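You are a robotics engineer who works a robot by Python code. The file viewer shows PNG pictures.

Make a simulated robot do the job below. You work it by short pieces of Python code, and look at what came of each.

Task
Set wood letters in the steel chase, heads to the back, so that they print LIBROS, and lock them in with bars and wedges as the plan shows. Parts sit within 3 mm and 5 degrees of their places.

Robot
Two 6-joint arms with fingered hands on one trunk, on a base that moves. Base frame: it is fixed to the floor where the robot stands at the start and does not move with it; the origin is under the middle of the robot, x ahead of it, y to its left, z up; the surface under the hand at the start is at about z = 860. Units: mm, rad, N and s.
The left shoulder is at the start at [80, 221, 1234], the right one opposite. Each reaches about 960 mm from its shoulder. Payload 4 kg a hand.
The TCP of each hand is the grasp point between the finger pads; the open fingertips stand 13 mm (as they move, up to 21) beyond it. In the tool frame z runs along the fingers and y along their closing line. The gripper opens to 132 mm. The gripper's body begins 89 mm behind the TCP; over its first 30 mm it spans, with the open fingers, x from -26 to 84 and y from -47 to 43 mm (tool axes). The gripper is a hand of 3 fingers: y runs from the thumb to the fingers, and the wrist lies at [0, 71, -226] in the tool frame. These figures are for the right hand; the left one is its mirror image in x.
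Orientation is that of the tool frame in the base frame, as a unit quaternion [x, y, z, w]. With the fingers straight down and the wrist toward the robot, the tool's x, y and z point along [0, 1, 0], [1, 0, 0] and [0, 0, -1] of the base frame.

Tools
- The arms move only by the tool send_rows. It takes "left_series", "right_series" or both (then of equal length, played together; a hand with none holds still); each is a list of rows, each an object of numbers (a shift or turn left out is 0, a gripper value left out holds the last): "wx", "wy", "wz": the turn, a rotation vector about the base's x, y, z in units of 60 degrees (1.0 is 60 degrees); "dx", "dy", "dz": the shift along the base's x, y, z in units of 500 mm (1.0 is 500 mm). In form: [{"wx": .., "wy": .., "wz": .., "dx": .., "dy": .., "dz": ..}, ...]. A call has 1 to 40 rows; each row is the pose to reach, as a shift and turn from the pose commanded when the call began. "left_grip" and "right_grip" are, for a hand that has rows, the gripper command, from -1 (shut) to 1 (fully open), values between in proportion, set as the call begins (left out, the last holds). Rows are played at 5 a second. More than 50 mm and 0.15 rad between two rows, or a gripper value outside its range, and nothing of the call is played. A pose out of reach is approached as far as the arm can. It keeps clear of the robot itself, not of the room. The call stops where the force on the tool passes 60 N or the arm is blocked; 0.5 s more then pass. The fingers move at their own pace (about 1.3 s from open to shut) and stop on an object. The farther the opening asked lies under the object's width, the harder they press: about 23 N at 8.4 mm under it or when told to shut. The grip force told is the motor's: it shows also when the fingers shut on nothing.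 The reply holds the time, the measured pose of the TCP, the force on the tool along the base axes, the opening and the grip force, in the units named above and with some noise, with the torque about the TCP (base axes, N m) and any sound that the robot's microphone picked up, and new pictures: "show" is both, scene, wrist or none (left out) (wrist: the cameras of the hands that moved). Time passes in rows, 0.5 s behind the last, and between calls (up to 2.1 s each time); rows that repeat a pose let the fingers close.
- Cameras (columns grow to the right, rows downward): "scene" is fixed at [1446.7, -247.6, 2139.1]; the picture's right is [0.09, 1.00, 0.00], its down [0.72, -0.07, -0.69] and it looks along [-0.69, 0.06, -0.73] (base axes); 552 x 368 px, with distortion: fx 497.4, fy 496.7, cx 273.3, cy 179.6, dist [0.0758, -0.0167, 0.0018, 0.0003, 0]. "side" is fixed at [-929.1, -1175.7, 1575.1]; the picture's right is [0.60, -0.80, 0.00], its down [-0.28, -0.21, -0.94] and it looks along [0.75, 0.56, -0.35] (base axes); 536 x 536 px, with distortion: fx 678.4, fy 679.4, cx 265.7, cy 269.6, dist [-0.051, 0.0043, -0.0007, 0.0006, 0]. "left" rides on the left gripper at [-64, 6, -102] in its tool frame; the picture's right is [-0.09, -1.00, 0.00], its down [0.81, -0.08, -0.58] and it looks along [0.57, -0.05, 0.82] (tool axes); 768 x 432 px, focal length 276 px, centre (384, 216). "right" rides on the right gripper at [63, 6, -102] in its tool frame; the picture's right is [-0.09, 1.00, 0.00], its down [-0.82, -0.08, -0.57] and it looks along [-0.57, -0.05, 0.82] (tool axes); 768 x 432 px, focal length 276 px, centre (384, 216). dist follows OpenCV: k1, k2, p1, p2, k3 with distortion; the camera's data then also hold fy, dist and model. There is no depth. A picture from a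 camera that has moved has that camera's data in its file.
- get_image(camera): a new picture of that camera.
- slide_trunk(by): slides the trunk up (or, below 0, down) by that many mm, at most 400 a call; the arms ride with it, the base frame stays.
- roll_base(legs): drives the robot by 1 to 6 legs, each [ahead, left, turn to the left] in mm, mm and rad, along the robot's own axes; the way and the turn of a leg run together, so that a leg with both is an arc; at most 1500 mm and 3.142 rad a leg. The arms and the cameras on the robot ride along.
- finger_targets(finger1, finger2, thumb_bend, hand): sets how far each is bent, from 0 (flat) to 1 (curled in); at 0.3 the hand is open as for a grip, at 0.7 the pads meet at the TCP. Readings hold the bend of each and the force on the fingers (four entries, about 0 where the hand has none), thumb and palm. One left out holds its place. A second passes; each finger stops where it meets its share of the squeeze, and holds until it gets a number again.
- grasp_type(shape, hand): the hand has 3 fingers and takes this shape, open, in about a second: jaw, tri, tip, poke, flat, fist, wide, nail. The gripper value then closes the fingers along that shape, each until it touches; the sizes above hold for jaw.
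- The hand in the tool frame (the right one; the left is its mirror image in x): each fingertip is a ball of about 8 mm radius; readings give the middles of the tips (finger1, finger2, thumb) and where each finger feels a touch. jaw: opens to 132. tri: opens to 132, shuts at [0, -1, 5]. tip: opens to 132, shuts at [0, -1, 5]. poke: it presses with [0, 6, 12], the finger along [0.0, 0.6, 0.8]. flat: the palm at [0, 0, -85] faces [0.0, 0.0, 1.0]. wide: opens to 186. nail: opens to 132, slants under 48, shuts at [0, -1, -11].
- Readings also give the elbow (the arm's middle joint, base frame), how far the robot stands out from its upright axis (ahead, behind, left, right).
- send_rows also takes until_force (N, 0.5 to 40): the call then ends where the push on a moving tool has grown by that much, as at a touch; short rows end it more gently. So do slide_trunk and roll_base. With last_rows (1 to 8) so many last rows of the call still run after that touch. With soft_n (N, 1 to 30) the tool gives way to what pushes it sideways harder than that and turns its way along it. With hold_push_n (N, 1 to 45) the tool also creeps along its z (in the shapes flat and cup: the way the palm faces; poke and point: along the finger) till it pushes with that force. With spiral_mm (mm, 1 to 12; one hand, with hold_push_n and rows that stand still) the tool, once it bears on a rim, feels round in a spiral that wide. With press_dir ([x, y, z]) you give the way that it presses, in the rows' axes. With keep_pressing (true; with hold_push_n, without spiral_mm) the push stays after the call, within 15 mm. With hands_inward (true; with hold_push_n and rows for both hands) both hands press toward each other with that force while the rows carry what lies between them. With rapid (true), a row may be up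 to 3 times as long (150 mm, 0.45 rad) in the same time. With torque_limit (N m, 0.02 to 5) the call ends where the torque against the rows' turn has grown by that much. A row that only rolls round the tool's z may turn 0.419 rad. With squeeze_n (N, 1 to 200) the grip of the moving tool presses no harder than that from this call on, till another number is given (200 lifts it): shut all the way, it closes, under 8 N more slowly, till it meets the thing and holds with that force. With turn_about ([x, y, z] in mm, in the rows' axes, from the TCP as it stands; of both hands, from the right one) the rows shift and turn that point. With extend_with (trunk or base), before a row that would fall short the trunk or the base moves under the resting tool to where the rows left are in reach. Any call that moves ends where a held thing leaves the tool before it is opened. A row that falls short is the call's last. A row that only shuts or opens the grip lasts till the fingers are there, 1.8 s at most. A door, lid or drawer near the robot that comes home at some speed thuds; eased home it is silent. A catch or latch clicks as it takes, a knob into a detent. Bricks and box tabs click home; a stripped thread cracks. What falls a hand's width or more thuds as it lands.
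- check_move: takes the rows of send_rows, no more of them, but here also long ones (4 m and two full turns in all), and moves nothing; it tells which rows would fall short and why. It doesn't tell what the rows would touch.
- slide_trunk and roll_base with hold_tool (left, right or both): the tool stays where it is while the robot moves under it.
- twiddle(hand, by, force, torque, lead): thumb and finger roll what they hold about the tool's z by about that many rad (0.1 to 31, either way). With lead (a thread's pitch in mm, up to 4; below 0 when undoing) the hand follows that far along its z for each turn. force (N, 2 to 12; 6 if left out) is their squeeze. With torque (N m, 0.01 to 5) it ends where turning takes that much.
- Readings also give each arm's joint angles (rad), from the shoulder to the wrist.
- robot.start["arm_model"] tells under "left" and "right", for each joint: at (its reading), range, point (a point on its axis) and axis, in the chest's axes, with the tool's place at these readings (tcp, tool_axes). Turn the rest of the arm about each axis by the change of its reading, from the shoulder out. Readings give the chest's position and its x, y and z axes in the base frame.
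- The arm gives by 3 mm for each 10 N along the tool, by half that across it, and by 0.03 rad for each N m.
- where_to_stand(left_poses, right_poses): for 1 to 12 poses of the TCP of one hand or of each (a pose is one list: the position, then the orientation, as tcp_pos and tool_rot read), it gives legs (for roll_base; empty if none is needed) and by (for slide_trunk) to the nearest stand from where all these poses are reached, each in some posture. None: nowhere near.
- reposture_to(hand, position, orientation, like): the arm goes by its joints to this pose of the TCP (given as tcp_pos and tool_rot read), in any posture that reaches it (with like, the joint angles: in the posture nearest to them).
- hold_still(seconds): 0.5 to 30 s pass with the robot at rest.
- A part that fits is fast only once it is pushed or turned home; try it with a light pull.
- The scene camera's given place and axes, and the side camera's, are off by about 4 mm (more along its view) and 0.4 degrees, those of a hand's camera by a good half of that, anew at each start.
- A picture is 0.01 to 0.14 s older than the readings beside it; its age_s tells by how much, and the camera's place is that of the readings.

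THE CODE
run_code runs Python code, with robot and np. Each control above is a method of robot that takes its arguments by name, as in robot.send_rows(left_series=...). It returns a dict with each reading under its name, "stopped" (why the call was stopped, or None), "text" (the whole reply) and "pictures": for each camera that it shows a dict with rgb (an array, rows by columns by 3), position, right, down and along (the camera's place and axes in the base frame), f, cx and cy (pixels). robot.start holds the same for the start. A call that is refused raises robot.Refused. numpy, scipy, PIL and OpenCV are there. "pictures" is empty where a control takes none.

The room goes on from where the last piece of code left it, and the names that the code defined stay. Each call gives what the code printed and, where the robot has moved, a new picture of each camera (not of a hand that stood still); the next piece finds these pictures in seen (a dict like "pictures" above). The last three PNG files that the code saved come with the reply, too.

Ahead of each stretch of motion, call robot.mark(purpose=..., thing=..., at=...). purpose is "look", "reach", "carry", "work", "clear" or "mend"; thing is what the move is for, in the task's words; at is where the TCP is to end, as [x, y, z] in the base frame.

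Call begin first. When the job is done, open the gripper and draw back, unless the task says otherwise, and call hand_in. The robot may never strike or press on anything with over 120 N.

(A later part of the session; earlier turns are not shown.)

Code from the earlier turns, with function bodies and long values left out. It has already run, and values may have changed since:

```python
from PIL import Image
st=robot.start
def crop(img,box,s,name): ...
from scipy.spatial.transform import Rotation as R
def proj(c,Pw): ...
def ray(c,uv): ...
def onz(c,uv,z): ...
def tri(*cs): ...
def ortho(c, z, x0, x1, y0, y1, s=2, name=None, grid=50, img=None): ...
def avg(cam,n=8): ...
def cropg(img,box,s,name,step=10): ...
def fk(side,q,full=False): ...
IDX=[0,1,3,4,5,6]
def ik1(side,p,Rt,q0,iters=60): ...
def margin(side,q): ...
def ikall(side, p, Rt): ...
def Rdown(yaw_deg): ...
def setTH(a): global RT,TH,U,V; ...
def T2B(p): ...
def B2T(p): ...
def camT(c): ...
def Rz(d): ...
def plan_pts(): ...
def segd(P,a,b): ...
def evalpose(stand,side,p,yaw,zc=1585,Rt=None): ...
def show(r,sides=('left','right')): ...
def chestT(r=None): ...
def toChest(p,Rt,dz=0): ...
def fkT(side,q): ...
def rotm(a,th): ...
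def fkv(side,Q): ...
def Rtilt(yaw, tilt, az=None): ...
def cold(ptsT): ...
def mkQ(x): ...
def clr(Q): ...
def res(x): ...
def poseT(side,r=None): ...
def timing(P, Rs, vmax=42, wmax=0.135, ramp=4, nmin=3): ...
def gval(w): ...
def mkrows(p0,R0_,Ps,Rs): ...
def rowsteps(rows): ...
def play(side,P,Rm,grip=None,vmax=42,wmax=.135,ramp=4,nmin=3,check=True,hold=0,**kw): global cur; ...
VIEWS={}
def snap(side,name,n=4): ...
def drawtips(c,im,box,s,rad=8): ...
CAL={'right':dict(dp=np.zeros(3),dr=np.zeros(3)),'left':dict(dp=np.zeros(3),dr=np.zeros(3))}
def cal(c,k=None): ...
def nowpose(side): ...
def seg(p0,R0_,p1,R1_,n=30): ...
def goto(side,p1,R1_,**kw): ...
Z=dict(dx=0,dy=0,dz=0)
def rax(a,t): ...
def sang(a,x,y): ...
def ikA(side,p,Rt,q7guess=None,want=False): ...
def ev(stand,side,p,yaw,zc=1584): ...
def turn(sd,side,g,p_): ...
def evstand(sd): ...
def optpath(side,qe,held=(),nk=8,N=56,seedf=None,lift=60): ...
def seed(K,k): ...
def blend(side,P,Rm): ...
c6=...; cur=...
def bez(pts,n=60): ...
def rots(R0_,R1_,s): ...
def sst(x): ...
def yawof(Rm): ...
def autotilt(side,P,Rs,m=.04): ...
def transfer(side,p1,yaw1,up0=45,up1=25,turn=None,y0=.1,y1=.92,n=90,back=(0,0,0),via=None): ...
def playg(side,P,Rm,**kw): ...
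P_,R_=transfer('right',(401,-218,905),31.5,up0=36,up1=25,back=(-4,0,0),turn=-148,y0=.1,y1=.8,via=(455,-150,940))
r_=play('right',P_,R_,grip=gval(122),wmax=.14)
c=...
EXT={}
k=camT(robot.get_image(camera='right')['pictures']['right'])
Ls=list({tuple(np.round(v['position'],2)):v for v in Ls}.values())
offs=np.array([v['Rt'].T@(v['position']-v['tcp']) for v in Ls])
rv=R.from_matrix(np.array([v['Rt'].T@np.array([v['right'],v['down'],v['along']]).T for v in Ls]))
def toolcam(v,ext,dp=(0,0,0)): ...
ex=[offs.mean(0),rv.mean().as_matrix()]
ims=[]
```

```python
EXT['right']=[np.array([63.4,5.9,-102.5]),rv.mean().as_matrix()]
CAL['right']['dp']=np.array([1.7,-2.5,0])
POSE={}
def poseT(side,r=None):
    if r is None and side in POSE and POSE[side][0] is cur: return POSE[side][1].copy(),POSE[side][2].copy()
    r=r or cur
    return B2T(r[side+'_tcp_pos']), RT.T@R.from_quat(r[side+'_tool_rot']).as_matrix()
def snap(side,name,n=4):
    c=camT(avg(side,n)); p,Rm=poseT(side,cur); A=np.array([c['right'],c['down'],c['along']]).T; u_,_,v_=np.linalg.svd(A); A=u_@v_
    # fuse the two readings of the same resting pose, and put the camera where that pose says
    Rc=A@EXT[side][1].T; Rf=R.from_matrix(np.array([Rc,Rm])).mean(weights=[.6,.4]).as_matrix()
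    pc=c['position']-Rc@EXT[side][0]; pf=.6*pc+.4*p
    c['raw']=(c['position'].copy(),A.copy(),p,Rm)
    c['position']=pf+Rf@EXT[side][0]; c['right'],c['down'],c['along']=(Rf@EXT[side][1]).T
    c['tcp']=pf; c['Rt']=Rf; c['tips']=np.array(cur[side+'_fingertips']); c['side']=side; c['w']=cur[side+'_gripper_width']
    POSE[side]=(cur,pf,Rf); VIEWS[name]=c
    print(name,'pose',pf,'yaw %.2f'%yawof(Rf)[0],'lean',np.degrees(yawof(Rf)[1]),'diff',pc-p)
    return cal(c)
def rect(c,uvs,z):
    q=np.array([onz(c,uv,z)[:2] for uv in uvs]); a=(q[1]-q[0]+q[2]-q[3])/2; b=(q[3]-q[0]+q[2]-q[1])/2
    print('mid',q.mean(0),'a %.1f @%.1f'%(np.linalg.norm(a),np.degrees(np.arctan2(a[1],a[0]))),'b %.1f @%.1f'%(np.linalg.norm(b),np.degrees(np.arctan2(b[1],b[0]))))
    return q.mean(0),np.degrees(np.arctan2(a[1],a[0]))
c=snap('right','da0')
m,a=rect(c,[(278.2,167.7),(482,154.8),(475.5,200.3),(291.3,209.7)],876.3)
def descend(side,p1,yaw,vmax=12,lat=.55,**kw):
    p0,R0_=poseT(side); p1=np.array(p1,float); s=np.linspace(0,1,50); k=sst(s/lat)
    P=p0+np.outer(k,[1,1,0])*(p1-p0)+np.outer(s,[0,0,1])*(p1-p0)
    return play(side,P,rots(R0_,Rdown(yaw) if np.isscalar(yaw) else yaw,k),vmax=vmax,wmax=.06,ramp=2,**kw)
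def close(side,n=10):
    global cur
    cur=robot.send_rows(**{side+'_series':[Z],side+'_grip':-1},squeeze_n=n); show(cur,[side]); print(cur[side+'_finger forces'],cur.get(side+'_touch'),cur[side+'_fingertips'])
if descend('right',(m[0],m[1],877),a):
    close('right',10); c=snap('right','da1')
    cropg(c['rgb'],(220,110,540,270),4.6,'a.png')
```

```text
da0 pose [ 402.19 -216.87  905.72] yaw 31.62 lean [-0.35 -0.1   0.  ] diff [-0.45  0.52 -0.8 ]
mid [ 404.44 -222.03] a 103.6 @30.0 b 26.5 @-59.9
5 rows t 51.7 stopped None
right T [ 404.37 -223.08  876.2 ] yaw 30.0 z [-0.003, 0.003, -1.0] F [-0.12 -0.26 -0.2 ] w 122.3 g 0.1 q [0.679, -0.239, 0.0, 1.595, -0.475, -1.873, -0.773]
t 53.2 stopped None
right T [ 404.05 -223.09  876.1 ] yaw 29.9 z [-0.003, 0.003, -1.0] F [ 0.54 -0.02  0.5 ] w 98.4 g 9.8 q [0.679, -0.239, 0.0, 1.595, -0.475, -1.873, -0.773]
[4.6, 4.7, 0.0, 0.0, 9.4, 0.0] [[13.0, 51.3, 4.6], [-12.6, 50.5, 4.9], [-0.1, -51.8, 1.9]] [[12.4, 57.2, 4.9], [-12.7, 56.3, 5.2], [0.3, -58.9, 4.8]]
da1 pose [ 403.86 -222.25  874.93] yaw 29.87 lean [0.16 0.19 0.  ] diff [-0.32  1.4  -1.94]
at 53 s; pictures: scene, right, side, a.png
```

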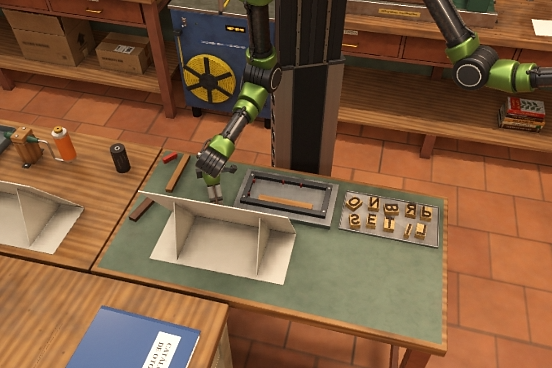

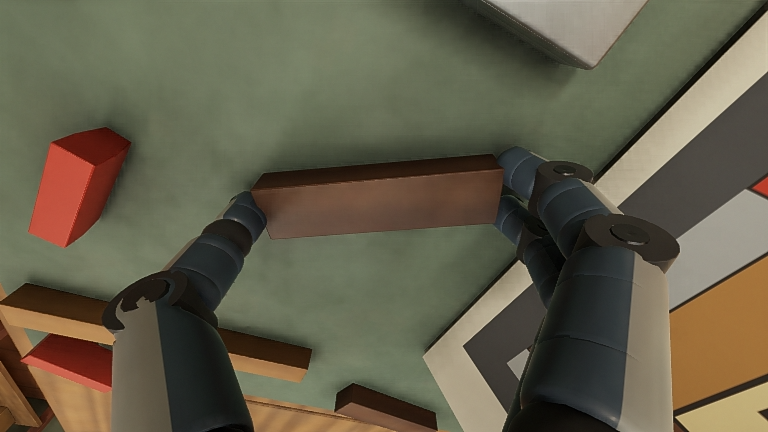

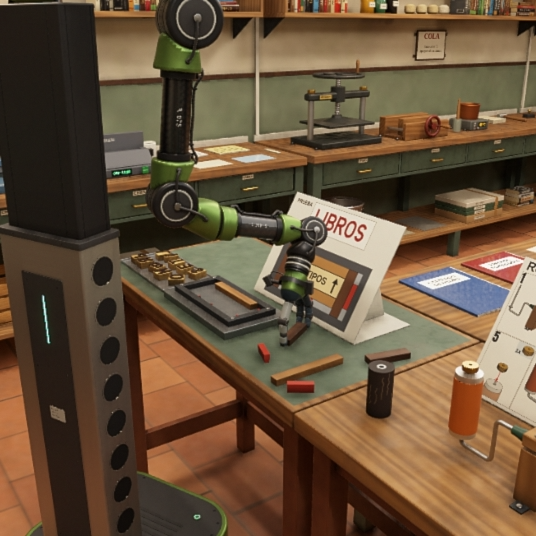

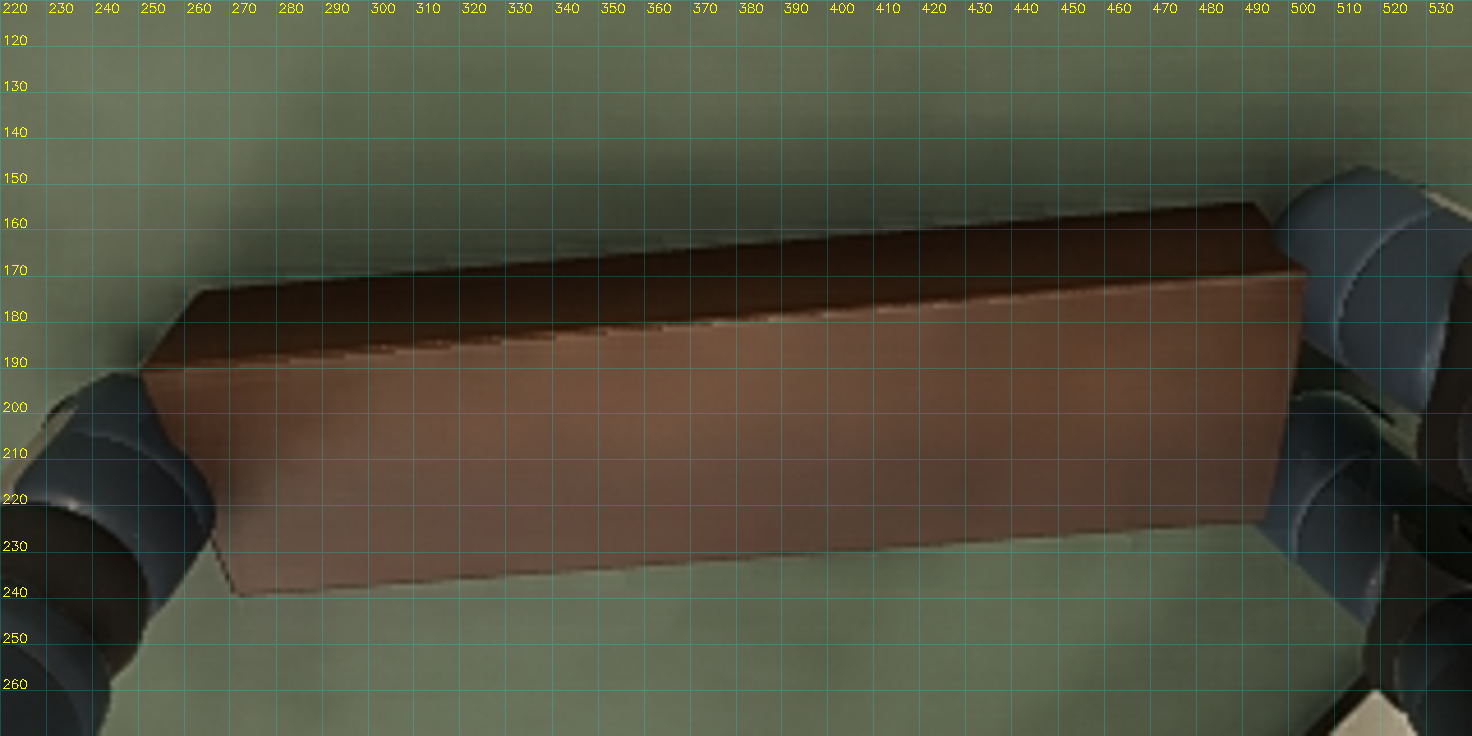

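```python
def intool(c,uvs,La):
    # top face of the held part in the tool frame, height from its known length a
    zs=c['tcp'][2]+np.array([0,5.]); L=[]
    for z in zs:
        q=np.array([onz(c,uv,z) for uv in uvs]); L.append(np.linalg.norm((q[1]-q[0]+q[2]-q[3])/2))
    z=zs[0]+5*(La-L[0])/(L[1]-L[0]); q=np.array([onz(c,uv,z) for uv in uvs]); t=(q-c['tcp'])@c['Rt']
    a=(t[1]-t[0]+t[2]-t[3])/2; b=(t[3]-t[0]+t[2]-t[1])/2
    print('top z %.1f'%z,'mid in tool',t.mean(0),'a',a,'b',b); return t
tA=intool(c,[(250.7,190.5),(504.3,169.2),(495,223.2),(271,239.5)],103.6)
robot.mark(purpose='carry',thing='short dark bar to the left wall',at=T2B([346.8,131,909]).tolist())
P_,R_=transfer('right',(346.8,130.7,925),0,up0=62,up1=18,turn=-30,y0=.1,y1=.8)
if play('right',P_,R_,vmax=40):
    c=snap('right','da2'); cropg(c['rgb'],(200,60,560,280),4,'a.png'); ortho(c,896.5,270,430,60,190,7,'b.png',grid=10)
```

```text
top z 875.9 mid in tool [-0.07 -1.17 -0.99] a [  0.04 103.6   -0.15] b [-26.58  -0.15  -0.11]
lean up to 14, at end 0
turn -30 margins [1.2  0.69 0.61 2.31 0.05 2.04] col 53 plan 42 maxjump 0.04 top 937
CHECK: right hand would fall short: row 5, 6, 7, 8, 9, 10, 11, 12, 13, 14 (row 5: the arm would meet the robot's body; short by 23.0 mm and 0.052 rad; another posture of the arm reaches the last pose; with extend_with the robot looks for a place from which the rows are in reach)
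right fingertips at the last pose, as now bent (base frame): [[429.0, -2.0, 921.0], [421.0, -25.0, 921.0], [316.0, 26.0, 922.0]]
at 53 s; pictures: scene, side
```

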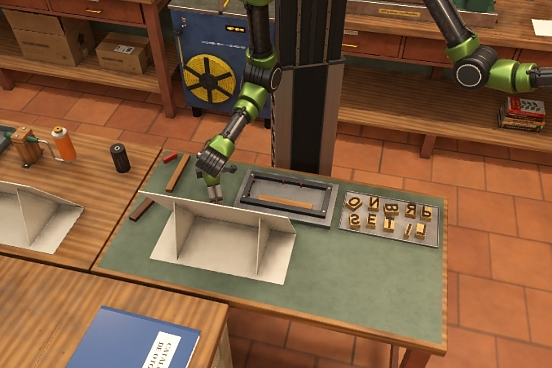

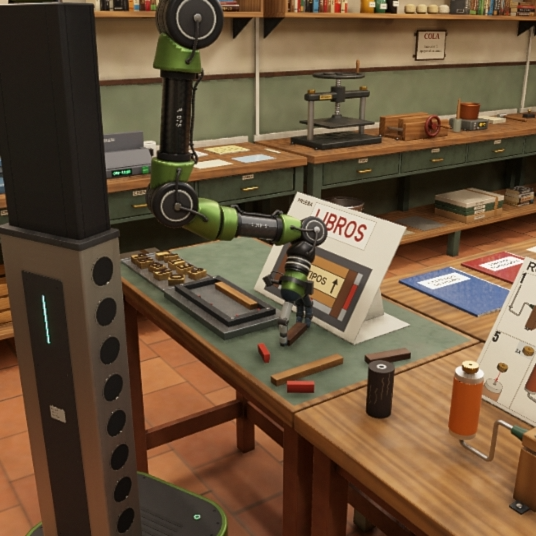

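```python
def lowest(P,Rs,pts): 
    A=np.stack([P+Rs@np.array(t,float) for t in pts],1); return A
for via in ((440,-130,940),(480,-130,940),(510,-120,935)):
    P_,R_=transfer('right',(346.8,130.7,925),0,up0=60,up1=14,turn=-30,y0=.3,y1=.95,via=via,back=(12,0,0))
    A=lowest(P_,R_,[(13,52,15),(13,-52,15),(-13,52,15),(-13,-52,15),(0,75,5)])
    over=(A[...,1]>-150)&(A[...,0]<445); print('  lowest over the chase',A[...,2][over].min(),'plan gap',(489+(A[...,2]-862)*.59-A[...,0]).min())
    play('right',P_,R_,vmax=40,check='only')
```

```text
lean up to 15, at end 0
turn -30 margins [1.2  0.72 0.63 2.31 0.05 2.04] col 64 plan 42 maxjump 0.04 top 936
  lowest over the chase 903.5263251050089 plan gap 24.737678271489017
ok 15 (np.float64(36.66042462629851), np.float64(0.10454103362880679))
lean up to 15, at end 0
turn -30 margins [1.2  0.75 0.65 2.31 0.04 2.04] col 71 plan 42 maxjump 0.04 top 936
  lowest over the chase 903.2727199180783 plan gap 24.737678271489017
ok 15 (np.float64(37.20131637823801), np.float64(0.10463122841767537))
lean up to 16, at end 0
turn -30 margins [1.2  0.77 0.66 2.31 0.06 2.04] col 76 plan 42 maxjump 0.04 top 935
  lowest over the chase 901.5304904487485 plan gap 24.737678271489017
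ok 15 (np.float64(37.502230946159834), np.float64(0.10692796487110984))
at 53 s; pictures: scene, side
```

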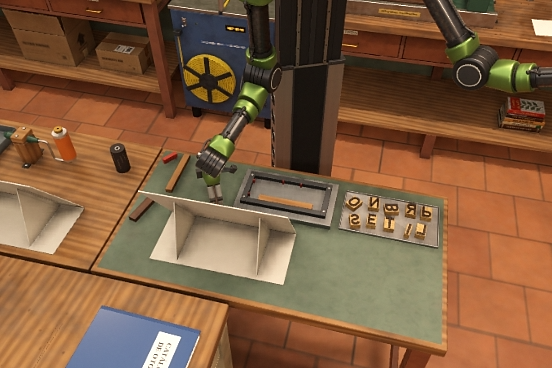

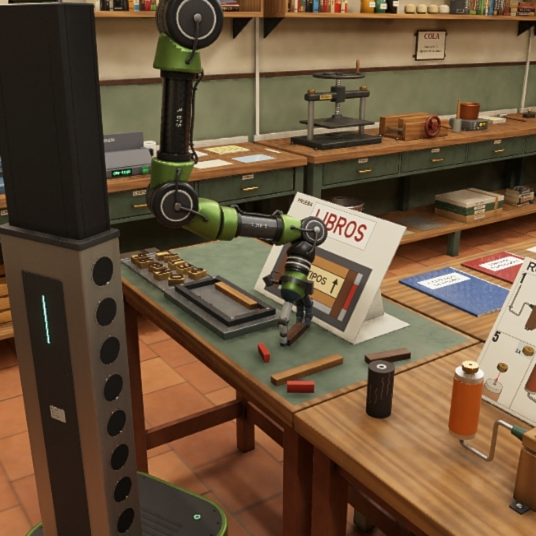

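```python
P_,R_=transfer('right',(346.8,130.7,925),0,up0=72,up1=14,turn=-30,y0=.3,y1=.95,via=(505,-140,955),back=(16,0,0))
A=lowest(P_,R_,[(13,52,15),(13,-52,15),(-13,52,15),(-13,-52,15),(0,75,5)])
over=(A[...,1]>-150)&(A[...,0]<445); lo=A[...,2][over].min(); print('lowest over the chase',lo,'plan gap',(489+(A[...,2]-862)*.59-A[...,0]).min())
if lo>906 and play('right',P_,R_,vmax=34):
    c=snap('right','da2'); cropg(c['rgb'],(200,60,560,280),4,'a.png'); ortho(c,896.5,270,430,60,190,7,'b.png',grid=10)
```

```text
lean up to 17, at end 0
turn -30 margins [1.2  0.75 0.62 2.31 0.05 2.04] col 71 plan 42 maxjump 0.04 top 945
lowest over the chase 910.0 plan gap 24.737678271489017
17 rows t 57.0 stopped None
right T [346.91 131.99 926.8 ] yaw 0.1 z [-0.001, -0.002, -1.0] F [ 0.92 -0.2  -0.1 ] w 98.4 g 10.5 q [-0.417, -0.108, 0.0, 1.628, 0.557, -1.957, 0.963]
da2 pose [347.63 131.39 926.71] yaw 0.03 lean [-0.06  0.03  0.  ] diff [ 1.21 -1.   -0.15]
at 57 s; pictures: scene, right, side, a.png, b.png
```

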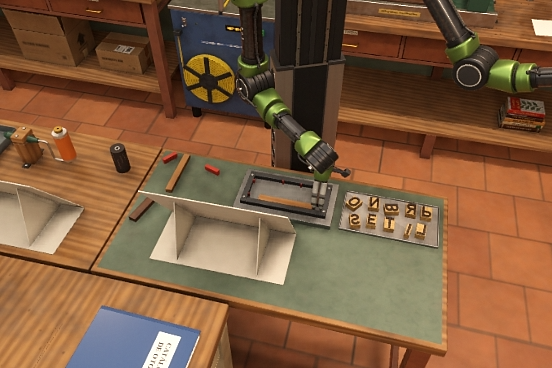

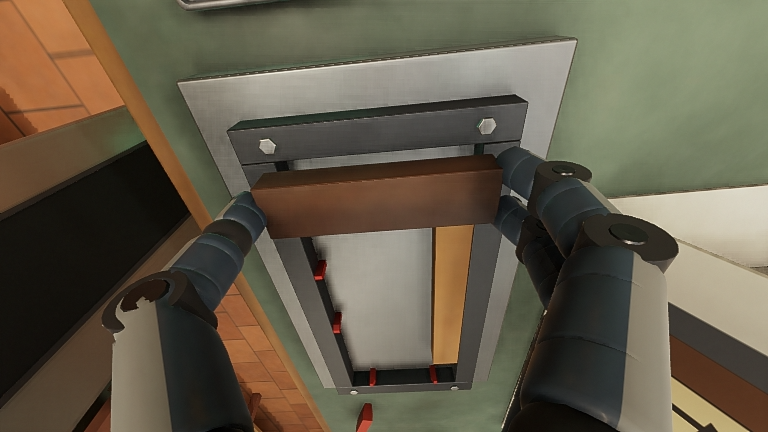

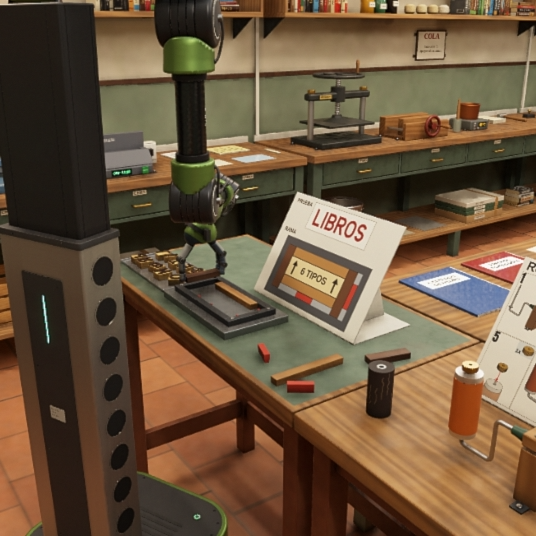

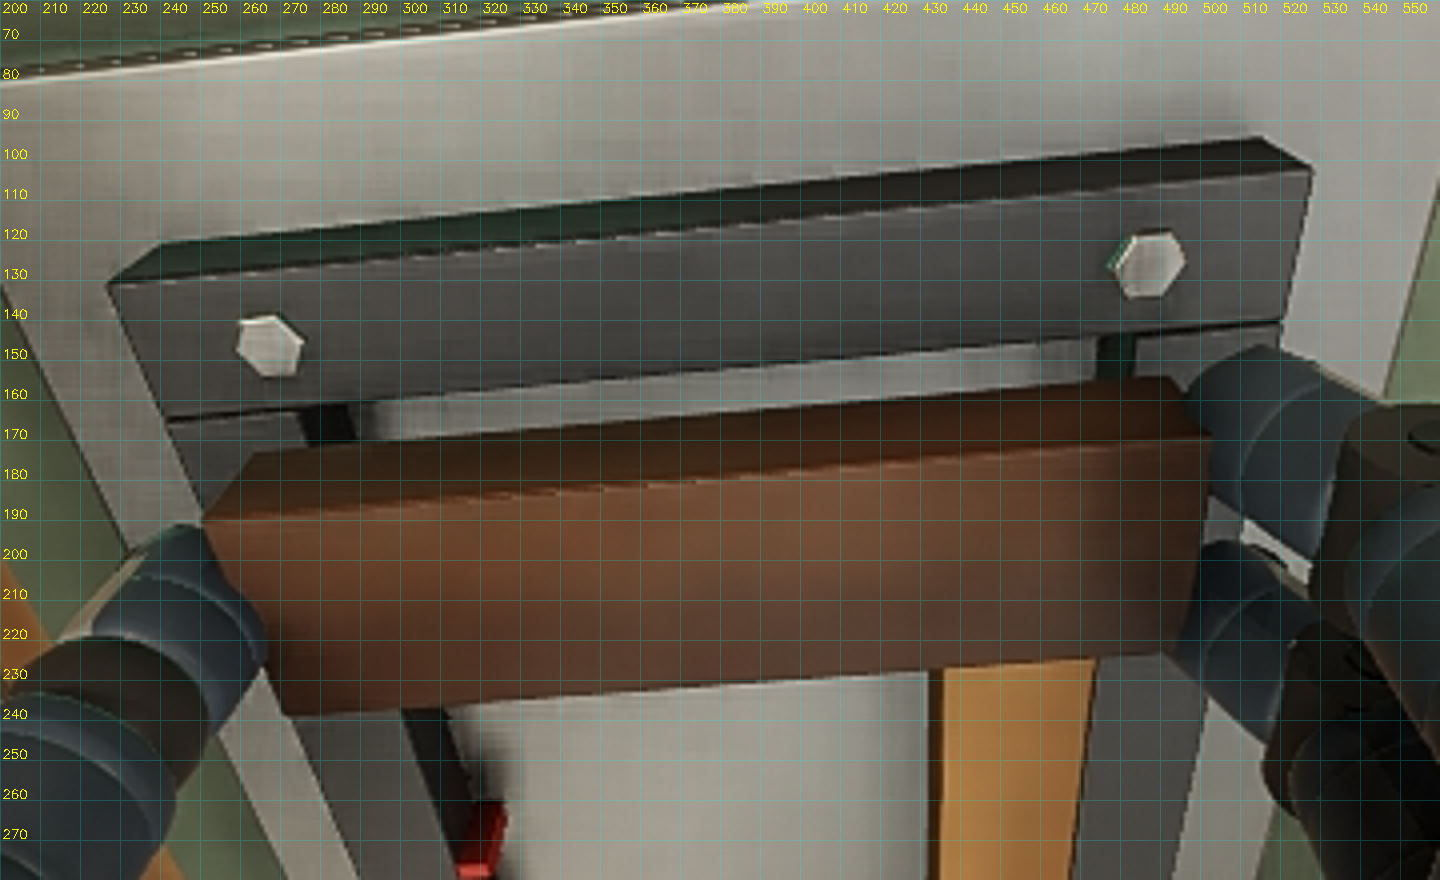

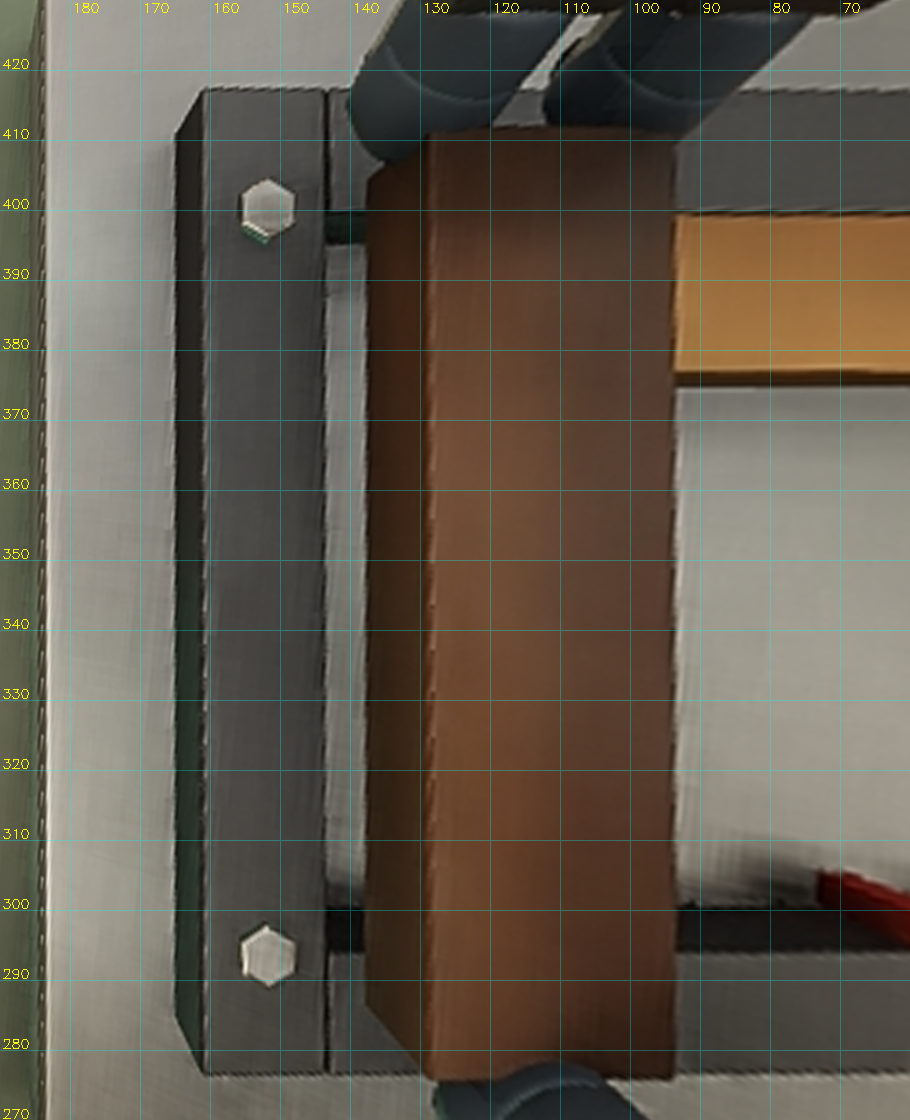

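```python
descend('right',(347.9,128.6,906),-0.15,vmax=4,lat=.45,until_force=2.5)
print(cur['right_finger forces'],cur.get('right_touch'))
c=snap('right','da3'); cropg(c['rgb'],(200,100,560,280),4,'a.png'); ortho(c,896.5,270,430,80,180,7,'b.png',grid=10)
```

```text
7 rows t 58.9 stopped stopped in row 7 (right hand): the force on the tool changed by as much as was asked; the commanded pose now lies on the row's line, as far along as the tool got
right T [347.88 126.92 910.6 ] yaw -0.0 z [-0.001, -0.002, -1.0] F [-1.18 -0.85 -0.2 ] w 97.7 g 9.7 q [-0.408, -0.106, 0.0, 1.58, 0.543, -1.92, 0.929]
  >> stopped in row 7 (right hand): the force on the tool changed by as much as was asked; the commanded pose now lies on the row's line, as far along as the tool got
[4.9, 4.8, 0.1, 0.1, 10.4, 0.1] [[12.2, 50.9, 5.1], [-11.9, 51.7, 5.1], [0.0, -53.3, 1.7]]
da3 pose [348.15 127.46 910.56] yaw -0.05 lean [-0.06  0.03  0.  ] diff [ 0.45  0.91 -0.06]
at 59 s; pictures: scene, right, side, a.png, b.png
```

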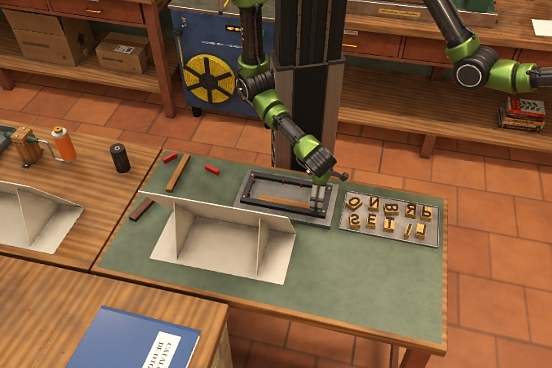

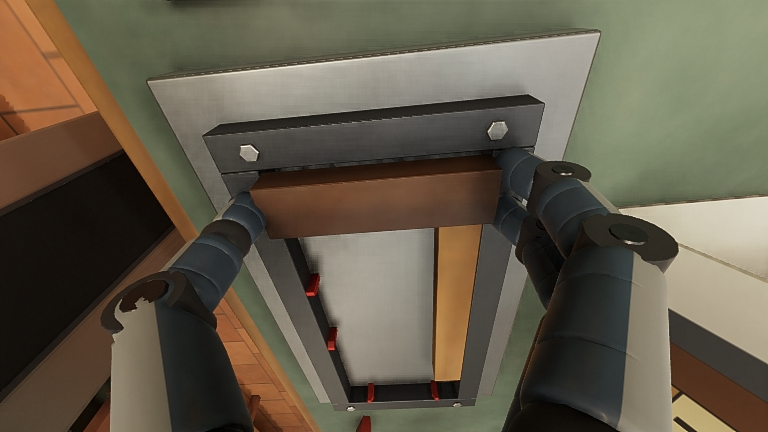

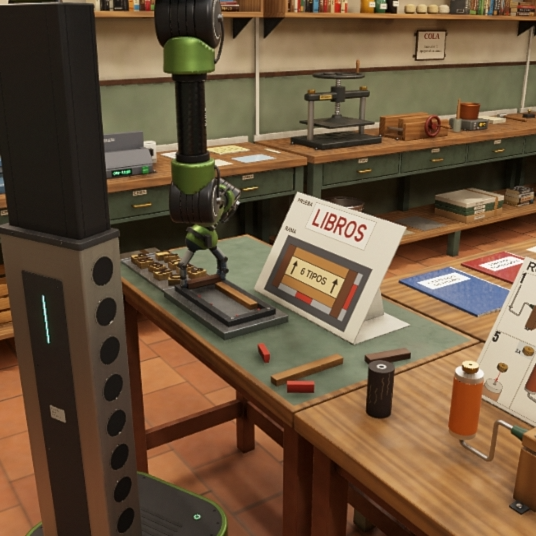

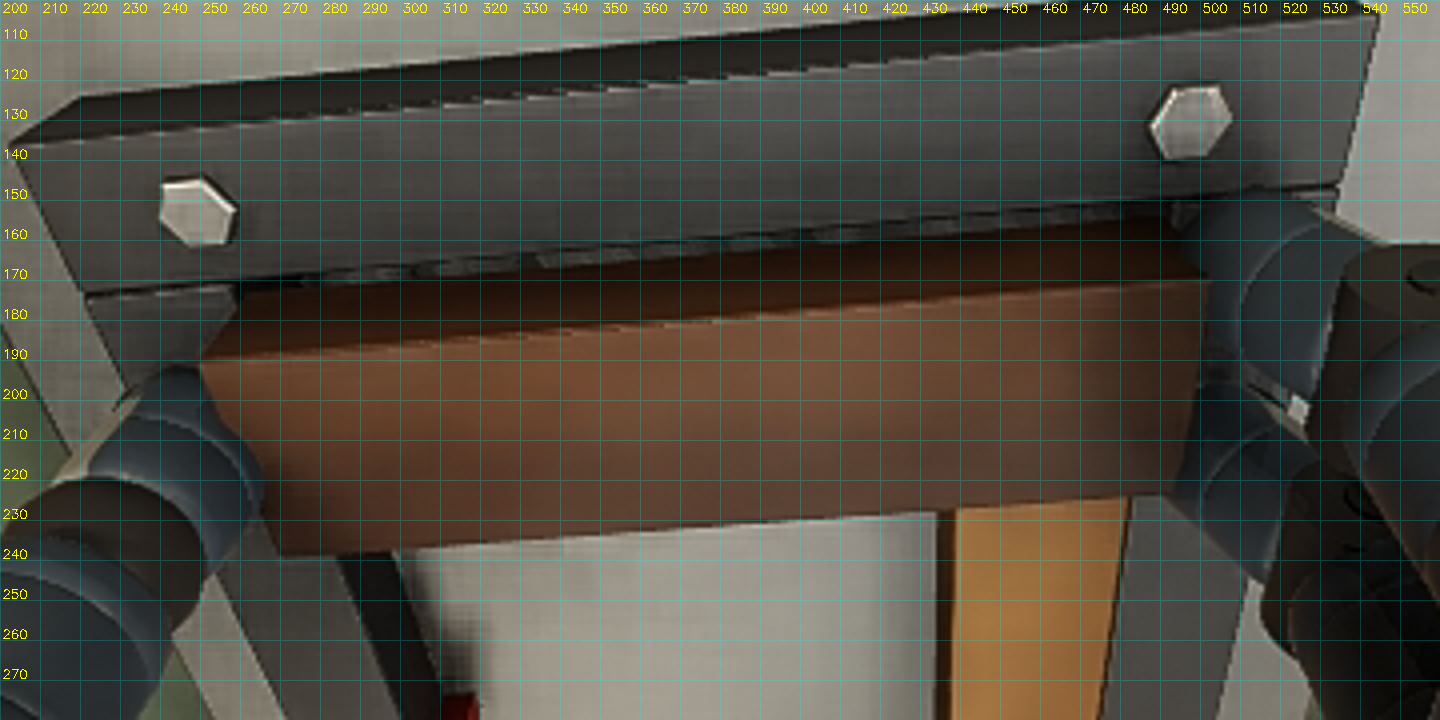

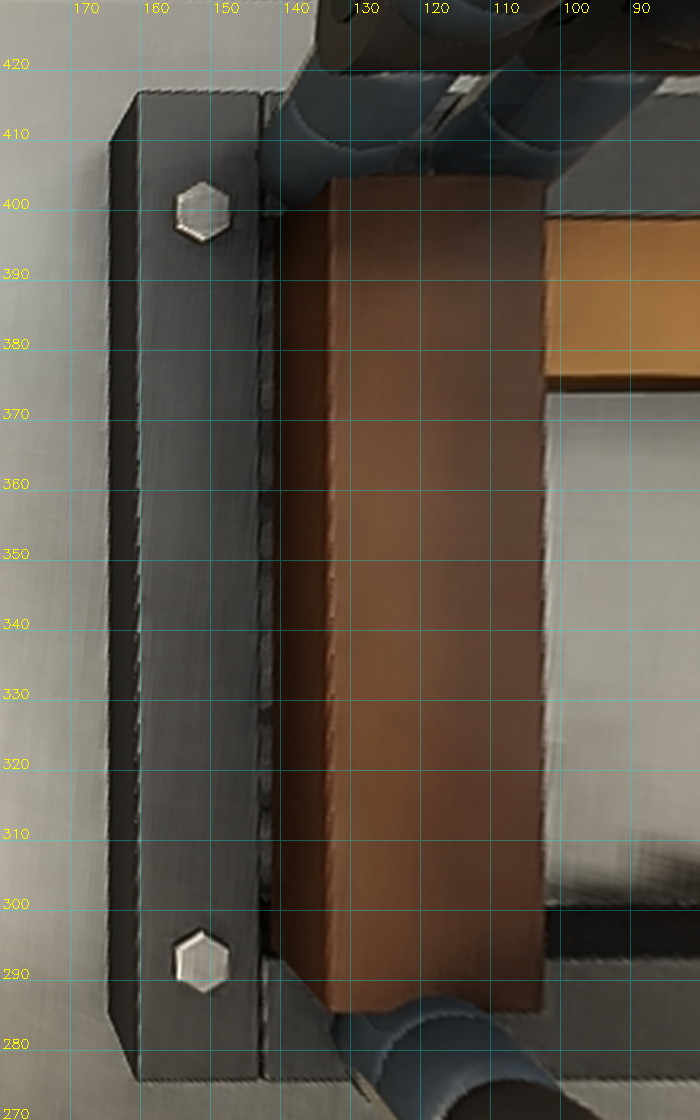

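```python
v0=cal(VIEWS['da0']); v1=cal(VIEWS['da1'])
cropg(np.clip(v0['rgb']*1.3,0,255).astype(np.uint8),(30,230,450,420),3.5,'a.png',step=20)
A=cropg(np.clip(v1['rgb']*1.3,0,255).astype(np.uint8),(15,115,145,255),5.5,None); B=cropg(np.clip(v0['rgb']*1.3,0,255).astype(np.uint8),(70,95,200,235),5.5,None)
Image.fromarray(np.concatenate([A,B],1)).save('b.png')
ortho(v0,876.5,220,580,-500,-220,3.5,'c.png',grid=20)
```

```text
at 59 s; pictures: a.png, b.png, c.png
```

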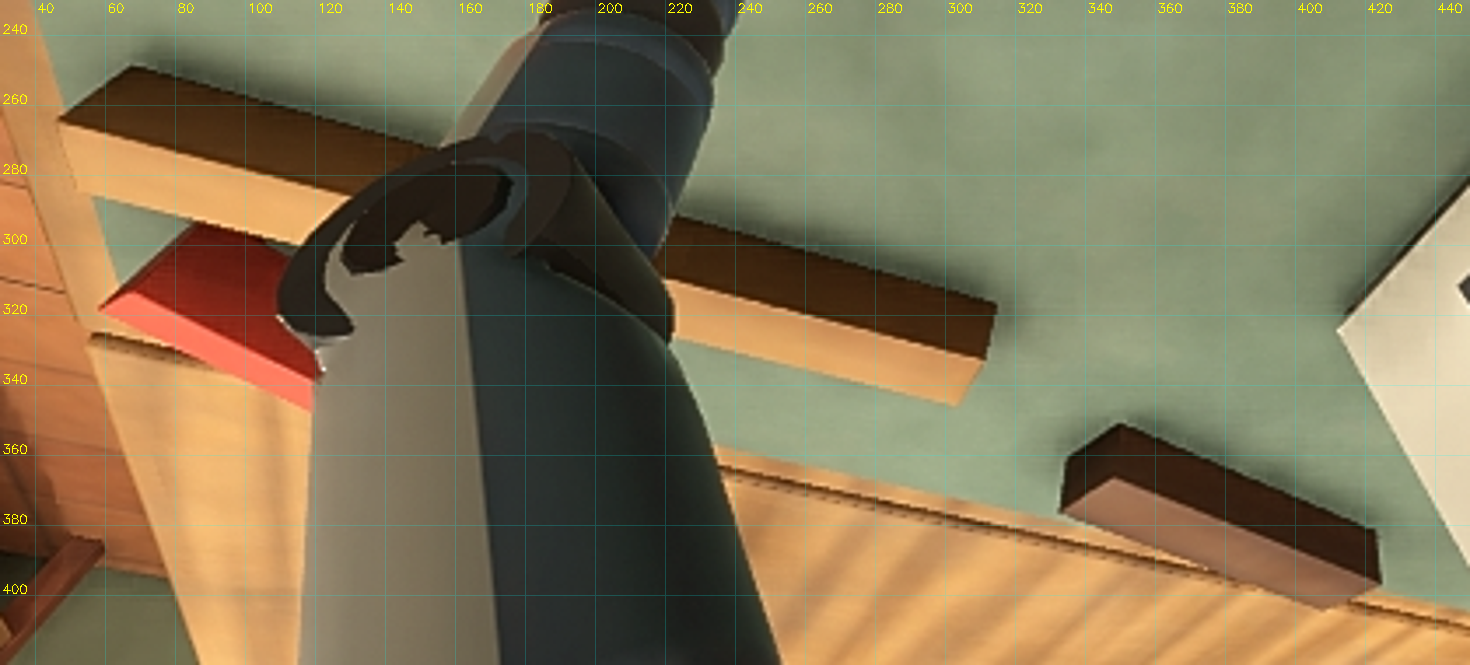

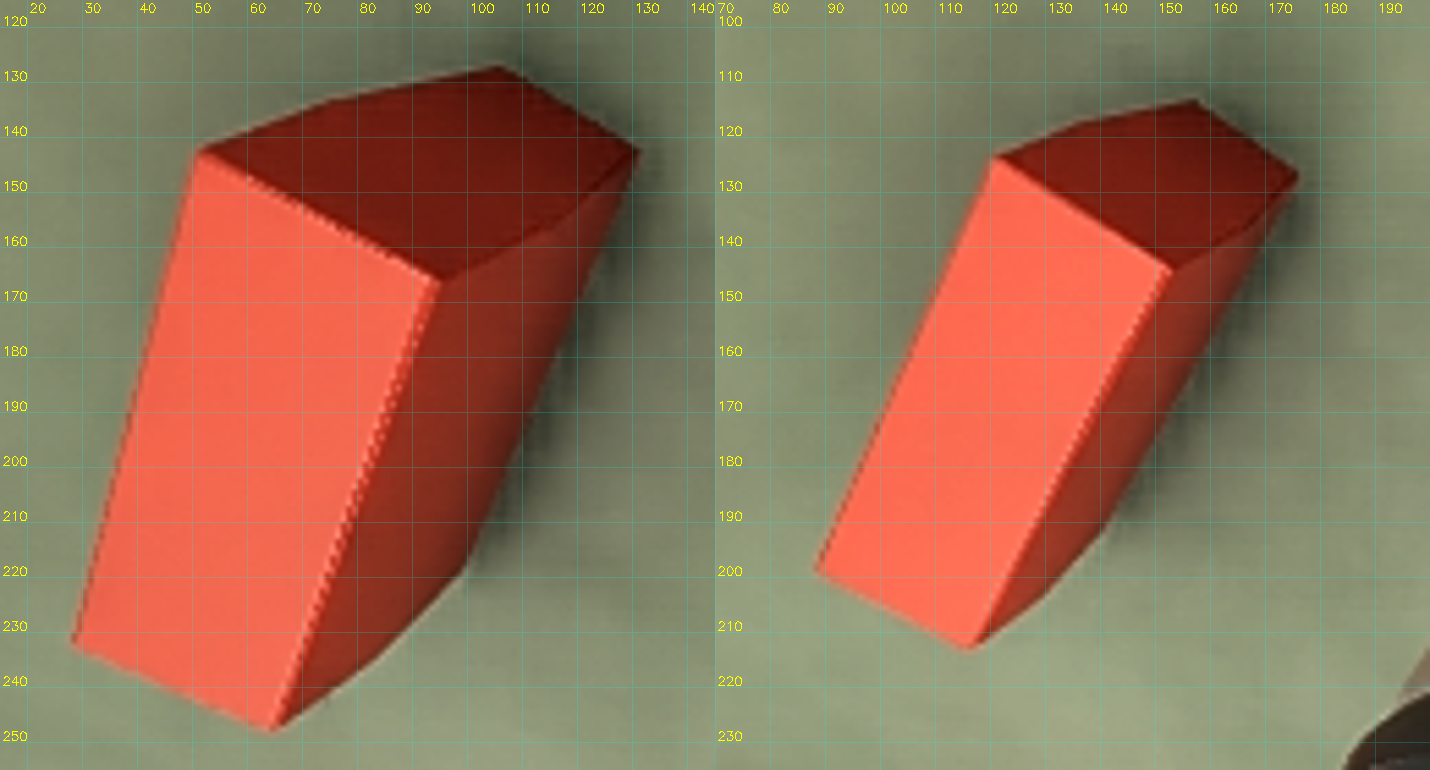

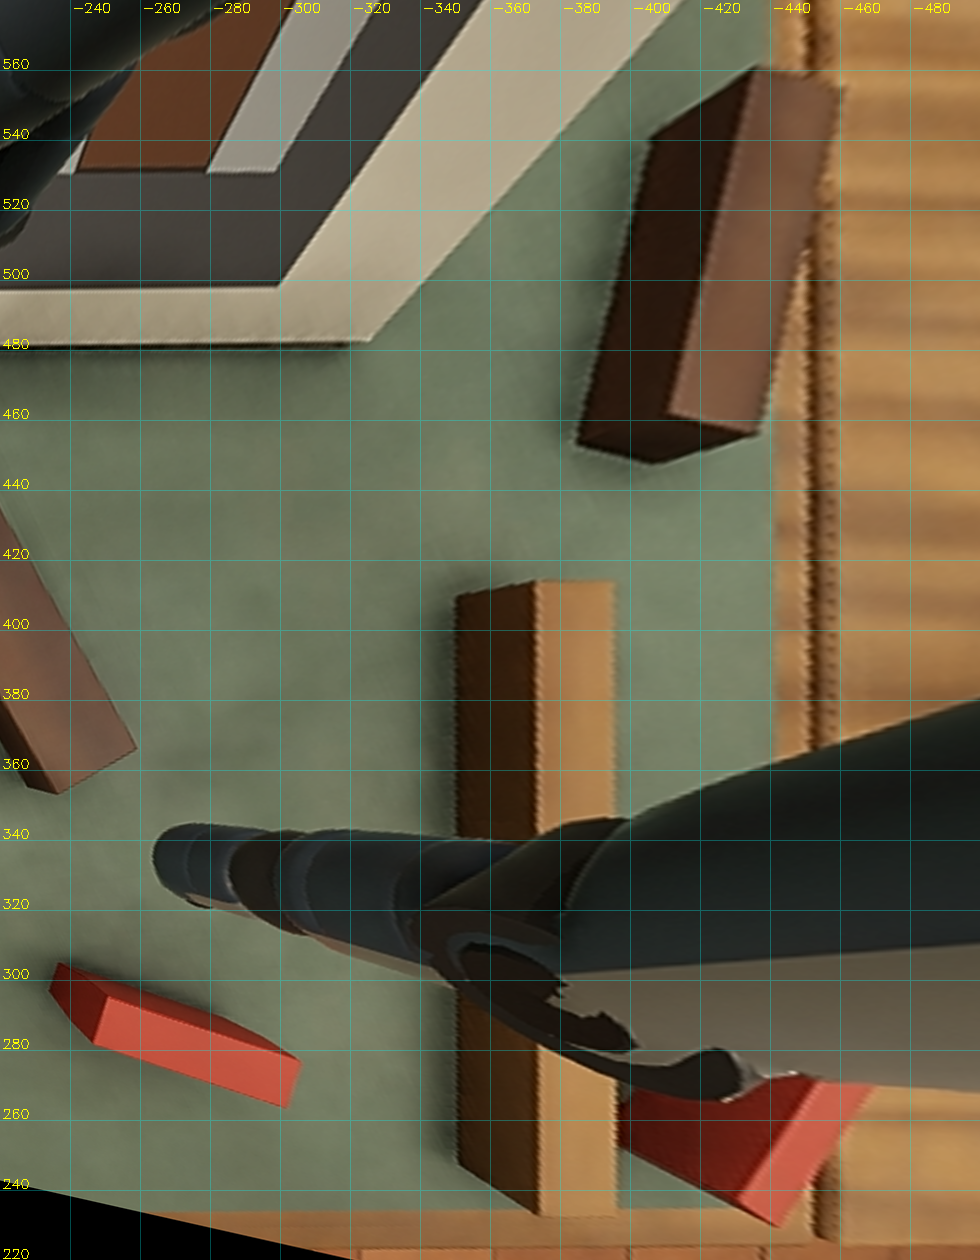

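```python
W0=[(120,123),(153.3,144.2),(116.8,213.5),(87.6,199),(157.3,113),(176,127),(136,117),(166,137)]
W1=[(50.3,142),(95.5,166.3),(65,248.3),(28,232),(106,127),(131.7,142.5),(75,133.3),(117.5,155.5)]
for a_,b_ in zip(W0,W1): print(tri((v0,a_),(v1,b_))[0])
for v_,W in ((v0,W0),(v1,W1)):
    b0,b1=onz(v_,W[4],860.5),onz(v_,W[5],860.5); d=(b1-b0)/np.linalg.norm(b1-b0); n=np.array([-d[1],d[0],0])
    print('bottom width %.1f'%np.linalg.norm(b1-b0),'normal',n)
    for zt in (881,882,883): rect(v_,[W[0],W[3],W[2],W[1]],zt)
    n=np.array([-np.cos(np.radians(71.5)),-np.sin(np.radians(71.5)),0]); mid=(b0+b1)/2
    out=[]
    for uv in (W[0],W[1],W[6],W[7],W[4],W[5]):
        o,dd=ray(v_,uv); p=o+dd*((mid-o)@n)/(dd@n); out.append((round(float((p-mid)@np.array([-n[1],n[0],0])),1),round(float(p[2]-860.5),1)))
    print(out)
```

```text
[ 283.71 -243.99  879.8 ]
[ 297.19 -248.43  879.61]
[ 279.4  -301.68  880.07]
[ 264.82 -298.97  878.86]
[ 287.15 -243.18  860.22]
[ 294.42 -248.56  857.14]
[ 284.36 -243.49  870.86]
[ 294.51 -251.38  865.53]
bottom width 9.6 normal [0.37 0.93 0.  ]
mid [ 282.48 -272.26] a 56.3 @-108.4 b 14.1 @-17.0
mid [ 283.22 -271.34] a 55.9 @-108.4 b 14.0 @-17.0
mid [ 283.95 -270.42] a 55.4 @-108.4 b 13.9 @-17.0
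[(-7.1, 21.3), (7.0, 21.1), (-6.9, 11.7), (6.9, 11.6), (-5.0, -0.4), (4.9, 0.4)]
bottom width 9.9 normal [0.31 0.95 0.  ]
mid [ 282.61 -271.27] a 55.8 @-108.7 b 13.9 @-18.1
mid [ 283.61 -270.12] a 55.3 @-108.7 b 13.8 @-18.1
mid [ 284.62 -268.98] a 54.7 @-108.7 b 13.6 @-18.1
[(-6.7, 21.3), (7.0, 21.0), (-6.7, 11.8), (7.1, 10.7), (-4.9, 0.1), (4.9, -0.1)]
at 59 s; pictures: none, as the robot has not moved
```

```python
def info(side,p,yaw):
    q,ok=ikA(side,*toChest(p,Rdown(yaw))); _,_,pts=fkT(side,q); print(side,p,yaw,ok,q[IDX],'m %.2f col %.0f'%(margin(side,q).min(),cold(pts[3])))
for p_,y_ in (((323.5,-384.5,878),90),((323.5,-384.5,905),90),((323.5,-384.5,878),-90),((323.5,-384.5,905),-90),((316,22,910),0),((316,22,925),0),((316,22,910),180)): info('right',p_,y_)
import io,contextlib
def search(side,p1,yaw1,turn=None,vias=(None,),ys=((.1,.9),),pts=((0,0,13),),floor=905,**kw):
    out=[]
    for via in vias:
        for y0,y1 in ys:
            with contextlib.redirect_stdout(io.StringIO()) as f: P,Rs=transfer(side,p1,yaw1,turn=turn,via=via,y0=y0,y1=y1,**kw)
            Qs=np.array([ikA(side,*toChest(p,Rm))[0] for p,Rm in zip(P,Rs)]); col=cold(fkv(side,Qs)[2][:,3]).min()
            n=len(timing(P,Rs)[0]); print(via,(y0,y1),'rows',n,f.getvalue().replace('\n',' ')); out.append((col,P,Rs))
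    return out
o1=search('right',(323.5,-384.5,906),90,turn=90,vias=((420,-150,945),(500,-200,945),(520,-350,945)),ys=((.1,.9),(.55,.97)),up0=30,up1=35)
o2=search('right',(323.5,-384.5,906),-90,turn=-90,vias=((420,-150,945),(500,-200,945)),ys=((.1,.9),(.05,.6)),up0=30,up1=35)
```

```text
right (323.5, -384.5, 878) 90 True [ 1.43 -0.37  1.7  -0.53 -0.8  -2.28] m 0.44 col 121
right (323.5, -384.5, 905) 90 True [ 1.43 -0.39  1.8  -0.49 -0.86 -2.33] m 0.44 col 120
right (323.5, -384.5, 878) -90 True [ 1.66 -0.04  1.41  0.26 -2.02  0.4 ] m -0.02 col 183
right (323.5, -384.5, 905) -90 True [ 1.66 -0.06  1.51  0.27 -2.1   0.42] m -0.10 col 178
right (316, 22, 910) 0 True [-0.22 -0.35  1.78  0.45 -1.98  0.74] m 0.03 col 130
right (316, 22, 925) 0 True [-0.22 -0.36  1.84  0.46 -2.01  0.76] m -0.01 col 130
right (316, 22, 910) 180 True [-0.82 -0.56  1.91 -0.72 -1.21 -1.66] m 0.59 col 226
(420, -150, 945) (0.1, 0.9) rows 18 lean up to 14, at end 0 turn 90 margins [0.44 0.58 0.55 2.15 0.04 0.66] col 4 plan 106 maxjump 0.07 top 939 
(420, -150, 945) (0.55, 0.97) rows 24 lean up to 13, at end 0 turn 90 margins [0.44 0.63 0.55 2.15 0.05 0.66] col 16 plan 106 maxjump 0.07 top 939 
(500, -200, 945) (0.1, 0.9) rows 18 lean up to 15, at end 0 turn 90 margins [0.44 0.64 0.58 2.16 0.05 0.66] col 25 plan 102 maxjump 0.07 top 939 
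(500, -200, 945) (0.55, 0.97) rows 25 lean up to 14, at end 0 turn 90 margins [0.44 0.68 0.59 2.15 0.04 0.66] col 36 plan 95 maxjump 0.07 top 939 
(520, -350, 945) (0.1, 0.9) rows 19 lean up to 15, at end 0 turn 90 margins [0.44 0.67 0.59 2.16 0.05 0.66] col 36 plan 98 maxjump 0.07 top 939 
(520, -350, 945) (0.55, 0.97) rows 26 lean up to 15, at end 0 turn 90 margins [0.44 0.69 0.59 2.16 0.06 0.66] col 40 plan 91 maxjump 0.06 top 939 
(420, -150, 945) (0.1, 0.9) rows 17 lean up to 13, at end 10 turn -90 margins [0.21 0.62 0.56 2.32 0.04 2.06] col 13 plan 103 maxjump 0.06 top 939 
(420, -150, 945) (0.05, 0.6) rows 21 lean up to 12, at end 10 turn -90 margins [0.21 0.62 0.57 2.2  0.05 1.74] col 14 plan 104 maxjump 0.06 top 939 
(500, -200, 945) (0.1, 0.9) rows 17 lean up to 13, at end 10 turn -90 margins [0.21 0.68 0.59 2.32 0.04 2.07] col 33 plan 94 maxjump 0.05 top 939 
(500, -200, 945) (0.05, 0.6) rows 21 lean up to 12, at end 10 turn -90 margins [0.21 0.69 0.62 2.22 0.05 1.79] col 39 plan 98 maxjump 0.06 top 939
at 59 s; pictures: none, as the robot has not moved
```

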